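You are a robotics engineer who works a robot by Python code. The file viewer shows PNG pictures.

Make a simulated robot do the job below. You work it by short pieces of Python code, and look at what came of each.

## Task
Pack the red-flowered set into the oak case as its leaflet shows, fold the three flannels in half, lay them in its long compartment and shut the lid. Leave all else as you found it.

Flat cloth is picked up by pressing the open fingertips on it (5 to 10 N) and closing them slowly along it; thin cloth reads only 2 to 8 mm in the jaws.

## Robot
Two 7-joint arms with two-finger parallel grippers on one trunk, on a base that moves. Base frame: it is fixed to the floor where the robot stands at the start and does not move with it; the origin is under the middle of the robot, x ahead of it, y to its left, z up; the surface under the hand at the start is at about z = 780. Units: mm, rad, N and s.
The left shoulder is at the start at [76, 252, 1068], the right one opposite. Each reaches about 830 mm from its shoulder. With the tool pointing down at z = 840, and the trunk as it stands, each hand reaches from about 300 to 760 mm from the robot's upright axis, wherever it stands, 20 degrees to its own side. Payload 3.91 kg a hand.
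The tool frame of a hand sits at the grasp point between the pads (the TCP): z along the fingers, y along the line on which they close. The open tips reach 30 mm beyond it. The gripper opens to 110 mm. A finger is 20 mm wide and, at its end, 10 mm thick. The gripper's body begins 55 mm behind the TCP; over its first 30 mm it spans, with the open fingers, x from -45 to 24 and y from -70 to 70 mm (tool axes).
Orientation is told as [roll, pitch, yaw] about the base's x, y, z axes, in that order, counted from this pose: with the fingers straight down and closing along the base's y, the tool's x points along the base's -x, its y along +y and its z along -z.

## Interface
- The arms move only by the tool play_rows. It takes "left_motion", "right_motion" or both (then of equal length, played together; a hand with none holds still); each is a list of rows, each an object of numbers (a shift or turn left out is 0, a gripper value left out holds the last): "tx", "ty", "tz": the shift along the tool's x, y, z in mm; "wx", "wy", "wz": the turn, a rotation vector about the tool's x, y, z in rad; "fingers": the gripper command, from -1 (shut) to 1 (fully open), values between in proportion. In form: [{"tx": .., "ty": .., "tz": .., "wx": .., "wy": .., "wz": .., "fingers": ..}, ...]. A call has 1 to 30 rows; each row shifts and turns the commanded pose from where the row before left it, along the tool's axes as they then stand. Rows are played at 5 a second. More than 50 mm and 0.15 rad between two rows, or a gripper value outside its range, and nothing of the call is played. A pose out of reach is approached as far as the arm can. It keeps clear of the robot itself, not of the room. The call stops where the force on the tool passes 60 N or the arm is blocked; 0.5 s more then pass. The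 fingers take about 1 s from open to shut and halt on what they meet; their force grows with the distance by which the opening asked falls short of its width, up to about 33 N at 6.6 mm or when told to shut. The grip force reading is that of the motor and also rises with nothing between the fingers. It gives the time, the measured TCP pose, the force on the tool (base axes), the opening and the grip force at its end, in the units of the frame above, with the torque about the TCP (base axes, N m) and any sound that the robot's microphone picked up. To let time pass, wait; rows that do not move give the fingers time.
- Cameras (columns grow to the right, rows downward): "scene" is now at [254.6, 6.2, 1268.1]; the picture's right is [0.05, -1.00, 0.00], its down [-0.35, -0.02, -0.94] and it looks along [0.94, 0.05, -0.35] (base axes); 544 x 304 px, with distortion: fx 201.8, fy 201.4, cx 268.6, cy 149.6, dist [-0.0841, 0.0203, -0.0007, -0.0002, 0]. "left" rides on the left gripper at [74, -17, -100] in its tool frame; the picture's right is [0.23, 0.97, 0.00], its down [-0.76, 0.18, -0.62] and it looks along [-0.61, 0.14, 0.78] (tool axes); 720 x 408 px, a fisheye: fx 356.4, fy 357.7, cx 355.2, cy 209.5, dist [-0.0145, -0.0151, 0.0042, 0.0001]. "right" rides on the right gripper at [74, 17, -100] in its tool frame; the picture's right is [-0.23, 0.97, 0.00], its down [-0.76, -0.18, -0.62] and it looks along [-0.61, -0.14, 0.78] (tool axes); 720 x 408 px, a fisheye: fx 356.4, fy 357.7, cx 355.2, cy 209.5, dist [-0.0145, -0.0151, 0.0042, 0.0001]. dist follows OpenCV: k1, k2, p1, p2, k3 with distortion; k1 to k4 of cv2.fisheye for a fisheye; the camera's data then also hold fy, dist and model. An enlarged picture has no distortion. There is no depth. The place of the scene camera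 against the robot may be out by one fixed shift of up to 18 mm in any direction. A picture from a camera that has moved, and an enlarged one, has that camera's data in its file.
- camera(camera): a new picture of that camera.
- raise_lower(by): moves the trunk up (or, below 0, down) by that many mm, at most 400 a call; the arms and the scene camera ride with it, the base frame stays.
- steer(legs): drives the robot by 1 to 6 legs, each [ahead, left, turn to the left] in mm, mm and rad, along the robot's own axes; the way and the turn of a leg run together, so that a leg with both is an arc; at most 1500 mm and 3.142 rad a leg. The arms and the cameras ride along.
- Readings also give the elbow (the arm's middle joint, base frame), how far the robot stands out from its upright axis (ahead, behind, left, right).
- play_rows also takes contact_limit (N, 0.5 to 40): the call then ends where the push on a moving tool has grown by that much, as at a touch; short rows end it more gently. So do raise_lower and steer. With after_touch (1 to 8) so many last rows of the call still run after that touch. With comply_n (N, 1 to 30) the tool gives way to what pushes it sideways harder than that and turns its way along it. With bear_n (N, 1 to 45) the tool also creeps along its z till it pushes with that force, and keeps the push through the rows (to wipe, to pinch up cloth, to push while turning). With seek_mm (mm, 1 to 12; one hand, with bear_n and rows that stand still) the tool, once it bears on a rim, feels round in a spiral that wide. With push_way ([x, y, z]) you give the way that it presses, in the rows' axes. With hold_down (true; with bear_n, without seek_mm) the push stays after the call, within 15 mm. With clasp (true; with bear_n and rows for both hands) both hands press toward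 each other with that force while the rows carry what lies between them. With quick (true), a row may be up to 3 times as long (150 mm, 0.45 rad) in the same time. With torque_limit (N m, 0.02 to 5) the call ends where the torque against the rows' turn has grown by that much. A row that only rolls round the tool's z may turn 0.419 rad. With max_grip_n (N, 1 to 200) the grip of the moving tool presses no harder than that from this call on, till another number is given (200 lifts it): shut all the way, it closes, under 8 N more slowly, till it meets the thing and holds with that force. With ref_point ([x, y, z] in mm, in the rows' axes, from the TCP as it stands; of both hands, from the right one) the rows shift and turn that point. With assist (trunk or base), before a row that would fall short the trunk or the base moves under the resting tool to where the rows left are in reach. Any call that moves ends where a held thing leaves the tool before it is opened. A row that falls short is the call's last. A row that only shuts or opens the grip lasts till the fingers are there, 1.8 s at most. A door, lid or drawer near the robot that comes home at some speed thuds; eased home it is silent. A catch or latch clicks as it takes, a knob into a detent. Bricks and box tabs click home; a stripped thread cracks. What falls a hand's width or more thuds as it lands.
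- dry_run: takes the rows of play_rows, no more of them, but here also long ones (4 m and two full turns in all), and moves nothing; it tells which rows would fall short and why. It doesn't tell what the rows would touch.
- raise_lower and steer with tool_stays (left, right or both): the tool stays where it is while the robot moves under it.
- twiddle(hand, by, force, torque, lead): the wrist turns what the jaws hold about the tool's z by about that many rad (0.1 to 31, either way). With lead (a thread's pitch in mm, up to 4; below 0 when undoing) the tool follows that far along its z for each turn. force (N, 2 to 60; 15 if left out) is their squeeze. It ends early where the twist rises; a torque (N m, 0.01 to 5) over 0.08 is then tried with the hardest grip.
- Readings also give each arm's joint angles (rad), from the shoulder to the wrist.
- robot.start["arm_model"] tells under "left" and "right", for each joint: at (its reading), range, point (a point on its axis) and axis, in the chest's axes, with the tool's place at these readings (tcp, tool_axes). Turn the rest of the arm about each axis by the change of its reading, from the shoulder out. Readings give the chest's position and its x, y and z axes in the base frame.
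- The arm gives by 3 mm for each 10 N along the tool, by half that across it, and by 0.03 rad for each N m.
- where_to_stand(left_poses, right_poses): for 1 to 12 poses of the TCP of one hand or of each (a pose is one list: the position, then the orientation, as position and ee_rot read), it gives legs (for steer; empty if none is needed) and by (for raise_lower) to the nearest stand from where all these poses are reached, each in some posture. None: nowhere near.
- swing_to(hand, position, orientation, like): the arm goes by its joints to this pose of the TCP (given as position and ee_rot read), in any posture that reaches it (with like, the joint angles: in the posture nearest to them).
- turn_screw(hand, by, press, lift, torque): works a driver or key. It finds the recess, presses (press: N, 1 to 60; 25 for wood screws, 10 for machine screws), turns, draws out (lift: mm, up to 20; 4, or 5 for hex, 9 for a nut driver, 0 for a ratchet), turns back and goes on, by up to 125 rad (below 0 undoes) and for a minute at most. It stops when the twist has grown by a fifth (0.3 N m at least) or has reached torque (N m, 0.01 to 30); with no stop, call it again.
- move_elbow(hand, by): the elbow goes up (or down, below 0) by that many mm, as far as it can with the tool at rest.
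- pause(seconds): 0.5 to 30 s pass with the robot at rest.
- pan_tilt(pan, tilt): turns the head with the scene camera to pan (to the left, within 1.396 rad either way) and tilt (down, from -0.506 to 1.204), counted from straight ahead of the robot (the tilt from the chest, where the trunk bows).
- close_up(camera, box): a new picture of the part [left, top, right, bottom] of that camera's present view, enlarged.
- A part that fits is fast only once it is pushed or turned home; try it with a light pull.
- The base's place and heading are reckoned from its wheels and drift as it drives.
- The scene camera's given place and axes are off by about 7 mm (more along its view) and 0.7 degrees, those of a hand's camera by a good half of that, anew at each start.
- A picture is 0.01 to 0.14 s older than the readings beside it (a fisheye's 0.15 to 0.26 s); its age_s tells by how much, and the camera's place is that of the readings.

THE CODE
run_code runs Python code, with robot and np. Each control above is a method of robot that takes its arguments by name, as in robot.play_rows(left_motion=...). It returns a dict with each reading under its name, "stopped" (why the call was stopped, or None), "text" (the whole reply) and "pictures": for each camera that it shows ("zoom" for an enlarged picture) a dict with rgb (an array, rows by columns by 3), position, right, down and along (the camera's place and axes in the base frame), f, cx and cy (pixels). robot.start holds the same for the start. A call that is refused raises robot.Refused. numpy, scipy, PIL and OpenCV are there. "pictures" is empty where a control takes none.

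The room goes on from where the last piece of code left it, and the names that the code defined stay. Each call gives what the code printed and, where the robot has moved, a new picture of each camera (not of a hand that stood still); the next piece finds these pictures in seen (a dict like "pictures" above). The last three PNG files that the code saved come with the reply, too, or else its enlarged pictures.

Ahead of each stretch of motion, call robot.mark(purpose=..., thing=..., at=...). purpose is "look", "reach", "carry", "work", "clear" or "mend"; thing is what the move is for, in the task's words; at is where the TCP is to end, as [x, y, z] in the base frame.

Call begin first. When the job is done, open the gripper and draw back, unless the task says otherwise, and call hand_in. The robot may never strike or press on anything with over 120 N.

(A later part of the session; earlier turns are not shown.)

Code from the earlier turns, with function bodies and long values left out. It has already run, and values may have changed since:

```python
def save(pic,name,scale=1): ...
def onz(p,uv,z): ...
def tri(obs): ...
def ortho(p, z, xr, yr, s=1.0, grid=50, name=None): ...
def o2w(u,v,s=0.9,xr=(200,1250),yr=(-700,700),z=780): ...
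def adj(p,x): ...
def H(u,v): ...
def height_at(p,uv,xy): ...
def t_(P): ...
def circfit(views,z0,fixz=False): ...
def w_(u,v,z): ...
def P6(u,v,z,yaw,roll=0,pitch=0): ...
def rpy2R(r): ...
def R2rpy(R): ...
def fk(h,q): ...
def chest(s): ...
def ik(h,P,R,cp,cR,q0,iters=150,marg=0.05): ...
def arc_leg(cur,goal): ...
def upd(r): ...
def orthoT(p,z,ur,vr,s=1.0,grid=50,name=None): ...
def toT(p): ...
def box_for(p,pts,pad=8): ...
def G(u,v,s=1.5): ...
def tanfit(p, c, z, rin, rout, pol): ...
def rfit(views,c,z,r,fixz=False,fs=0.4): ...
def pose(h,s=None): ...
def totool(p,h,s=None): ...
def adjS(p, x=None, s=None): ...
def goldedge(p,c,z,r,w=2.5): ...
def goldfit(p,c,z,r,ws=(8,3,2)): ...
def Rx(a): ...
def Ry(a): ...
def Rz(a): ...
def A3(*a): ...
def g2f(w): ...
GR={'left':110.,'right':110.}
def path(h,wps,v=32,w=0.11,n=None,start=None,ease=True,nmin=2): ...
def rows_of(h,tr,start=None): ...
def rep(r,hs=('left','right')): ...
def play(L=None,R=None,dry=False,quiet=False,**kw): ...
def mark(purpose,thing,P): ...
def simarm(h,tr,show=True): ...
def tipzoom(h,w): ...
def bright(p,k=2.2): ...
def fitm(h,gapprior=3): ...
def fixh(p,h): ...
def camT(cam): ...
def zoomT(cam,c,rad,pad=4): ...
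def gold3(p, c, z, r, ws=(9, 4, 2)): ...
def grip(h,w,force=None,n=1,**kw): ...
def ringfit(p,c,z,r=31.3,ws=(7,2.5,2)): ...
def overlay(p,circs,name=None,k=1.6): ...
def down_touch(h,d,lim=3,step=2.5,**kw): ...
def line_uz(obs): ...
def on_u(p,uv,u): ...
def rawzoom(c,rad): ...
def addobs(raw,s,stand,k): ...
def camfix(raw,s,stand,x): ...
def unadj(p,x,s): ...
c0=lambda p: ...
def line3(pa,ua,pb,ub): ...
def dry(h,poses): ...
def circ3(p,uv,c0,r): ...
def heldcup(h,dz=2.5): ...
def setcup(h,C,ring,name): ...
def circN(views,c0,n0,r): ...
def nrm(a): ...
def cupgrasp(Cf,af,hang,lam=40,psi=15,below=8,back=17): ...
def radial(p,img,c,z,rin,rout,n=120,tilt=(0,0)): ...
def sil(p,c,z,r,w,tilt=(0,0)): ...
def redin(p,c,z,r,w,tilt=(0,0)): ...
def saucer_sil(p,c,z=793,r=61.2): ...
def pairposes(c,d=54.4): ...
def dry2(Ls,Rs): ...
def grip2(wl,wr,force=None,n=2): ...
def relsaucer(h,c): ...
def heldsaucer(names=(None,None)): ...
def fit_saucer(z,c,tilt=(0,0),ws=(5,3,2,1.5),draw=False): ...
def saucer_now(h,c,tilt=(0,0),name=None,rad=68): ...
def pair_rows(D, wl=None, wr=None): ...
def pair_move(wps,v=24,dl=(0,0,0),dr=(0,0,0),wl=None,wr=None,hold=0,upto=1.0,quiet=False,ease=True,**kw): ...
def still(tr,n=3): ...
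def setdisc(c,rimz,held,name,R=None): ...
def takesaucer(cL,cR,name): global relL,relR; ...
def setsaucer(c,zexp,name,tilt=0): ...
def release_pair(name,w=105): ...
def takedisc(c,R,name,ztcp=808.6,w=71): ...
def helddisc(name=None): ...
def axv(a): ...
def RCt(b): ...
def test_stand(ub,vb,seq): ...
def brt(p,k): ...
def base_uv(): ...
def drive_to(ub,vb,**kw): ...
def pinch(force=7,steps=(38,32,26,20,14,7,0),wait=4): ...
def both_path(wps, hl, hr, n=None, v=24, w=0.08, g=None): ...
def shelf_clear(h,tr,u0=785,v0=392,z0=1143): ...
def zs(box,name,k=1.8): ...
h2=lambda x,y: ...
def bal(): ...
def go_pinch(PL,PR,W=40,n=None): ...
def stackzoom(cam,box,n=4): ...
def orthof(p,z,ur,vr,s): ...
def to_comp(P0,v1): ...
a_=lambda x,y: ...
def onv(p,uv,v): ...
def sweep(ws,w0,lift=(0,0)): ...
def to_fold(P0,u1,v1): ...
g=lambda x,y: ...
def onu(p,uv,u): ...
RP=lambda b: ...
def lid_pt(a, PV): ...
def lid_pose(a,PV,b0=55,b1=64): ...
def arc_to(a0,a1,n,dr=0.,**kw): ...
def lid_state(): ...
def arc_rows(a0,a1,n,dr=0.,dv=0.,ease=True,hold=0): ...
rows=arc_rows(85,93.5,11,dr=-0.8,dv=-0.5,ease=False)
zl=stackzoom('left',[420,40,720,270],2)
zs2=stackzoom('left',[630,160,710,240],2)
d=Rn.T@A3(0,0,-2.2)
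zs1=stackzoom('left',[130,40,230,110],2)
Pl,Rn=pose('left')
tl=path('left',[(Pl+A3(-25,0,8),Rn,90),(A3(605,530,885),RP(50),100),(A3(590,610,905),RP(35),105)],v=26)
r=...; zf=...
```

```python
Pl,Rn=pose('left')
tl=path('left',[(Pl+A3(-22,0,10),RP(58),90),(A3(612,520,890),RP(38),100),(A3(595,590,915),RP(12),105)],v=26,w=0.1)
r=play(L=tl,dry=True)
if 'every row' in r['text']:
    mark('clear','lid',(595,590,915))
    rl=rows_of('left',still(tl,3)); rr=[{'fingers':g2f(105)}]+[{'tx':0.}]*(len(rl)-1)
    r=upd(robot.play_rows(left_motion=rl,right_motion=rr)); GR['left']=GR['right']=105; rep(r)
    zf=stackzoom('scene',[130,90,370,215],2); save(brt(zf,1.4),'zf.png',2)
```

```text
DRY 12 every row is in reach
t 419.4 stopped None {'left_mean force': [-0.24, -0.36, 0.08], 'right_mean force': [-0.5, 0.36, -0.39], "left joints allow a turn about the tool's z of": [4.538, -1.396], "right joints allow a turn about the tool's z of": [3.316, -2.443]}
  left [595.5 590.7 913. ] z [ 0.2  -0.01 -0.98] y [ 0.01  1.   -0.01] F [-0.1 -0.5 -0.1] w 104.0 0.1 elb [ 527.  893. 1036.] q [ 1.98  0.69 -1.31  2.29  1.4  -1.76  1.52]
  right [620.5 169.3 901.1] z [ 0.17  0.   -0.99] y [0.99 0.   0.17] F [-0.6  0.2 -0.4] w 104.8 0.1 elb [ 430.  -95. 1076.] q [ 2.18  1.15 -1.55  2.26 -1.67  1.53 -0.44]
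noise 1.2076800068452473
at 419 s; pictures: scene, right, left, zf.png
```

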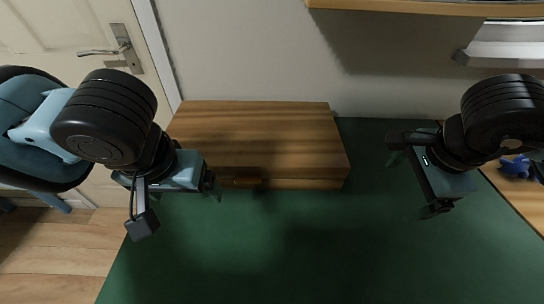

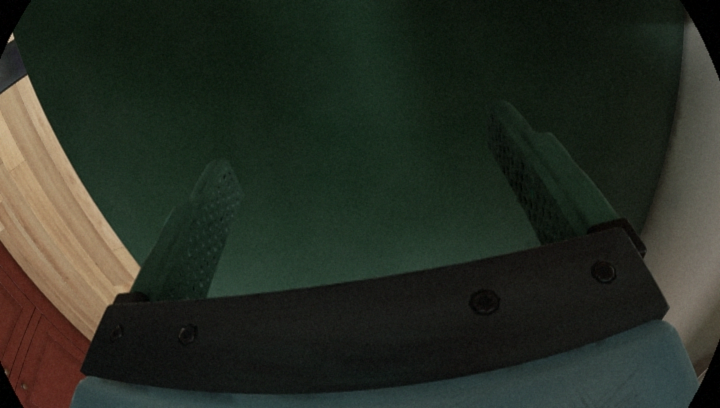

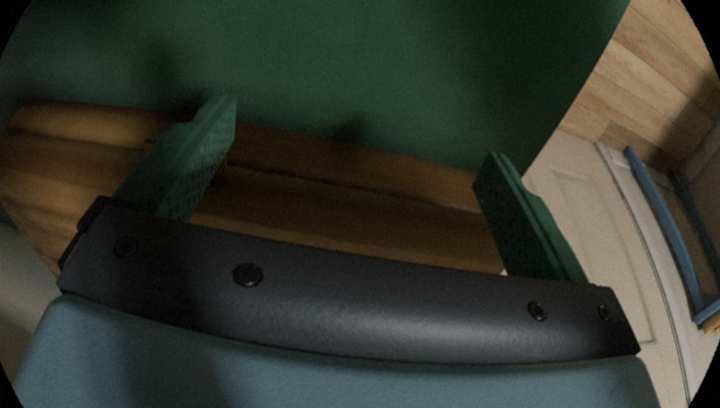

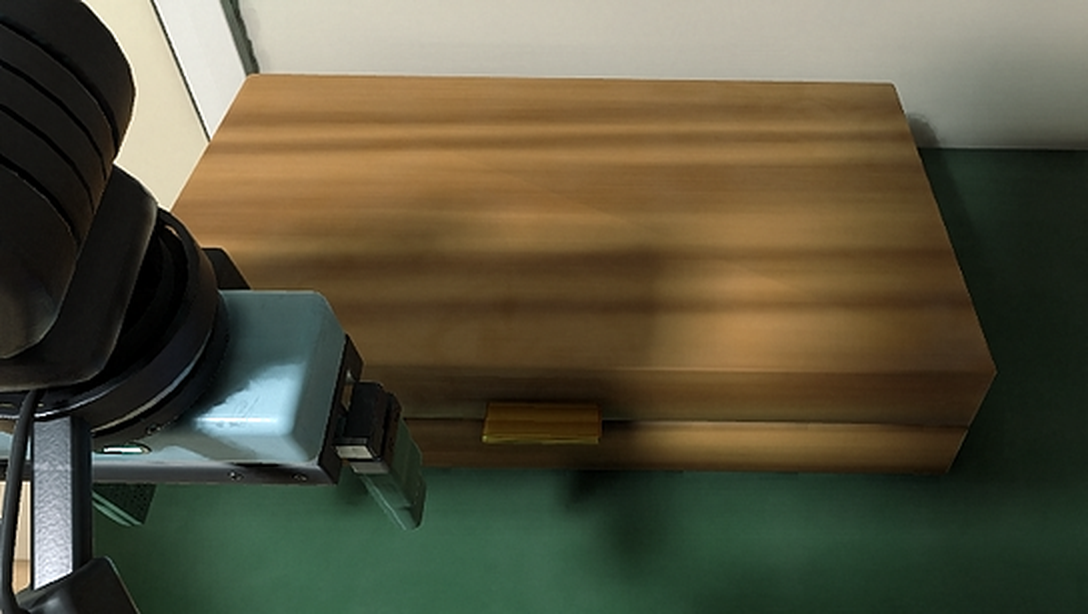

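Request:
hand_in()

```text
Handed in.
```

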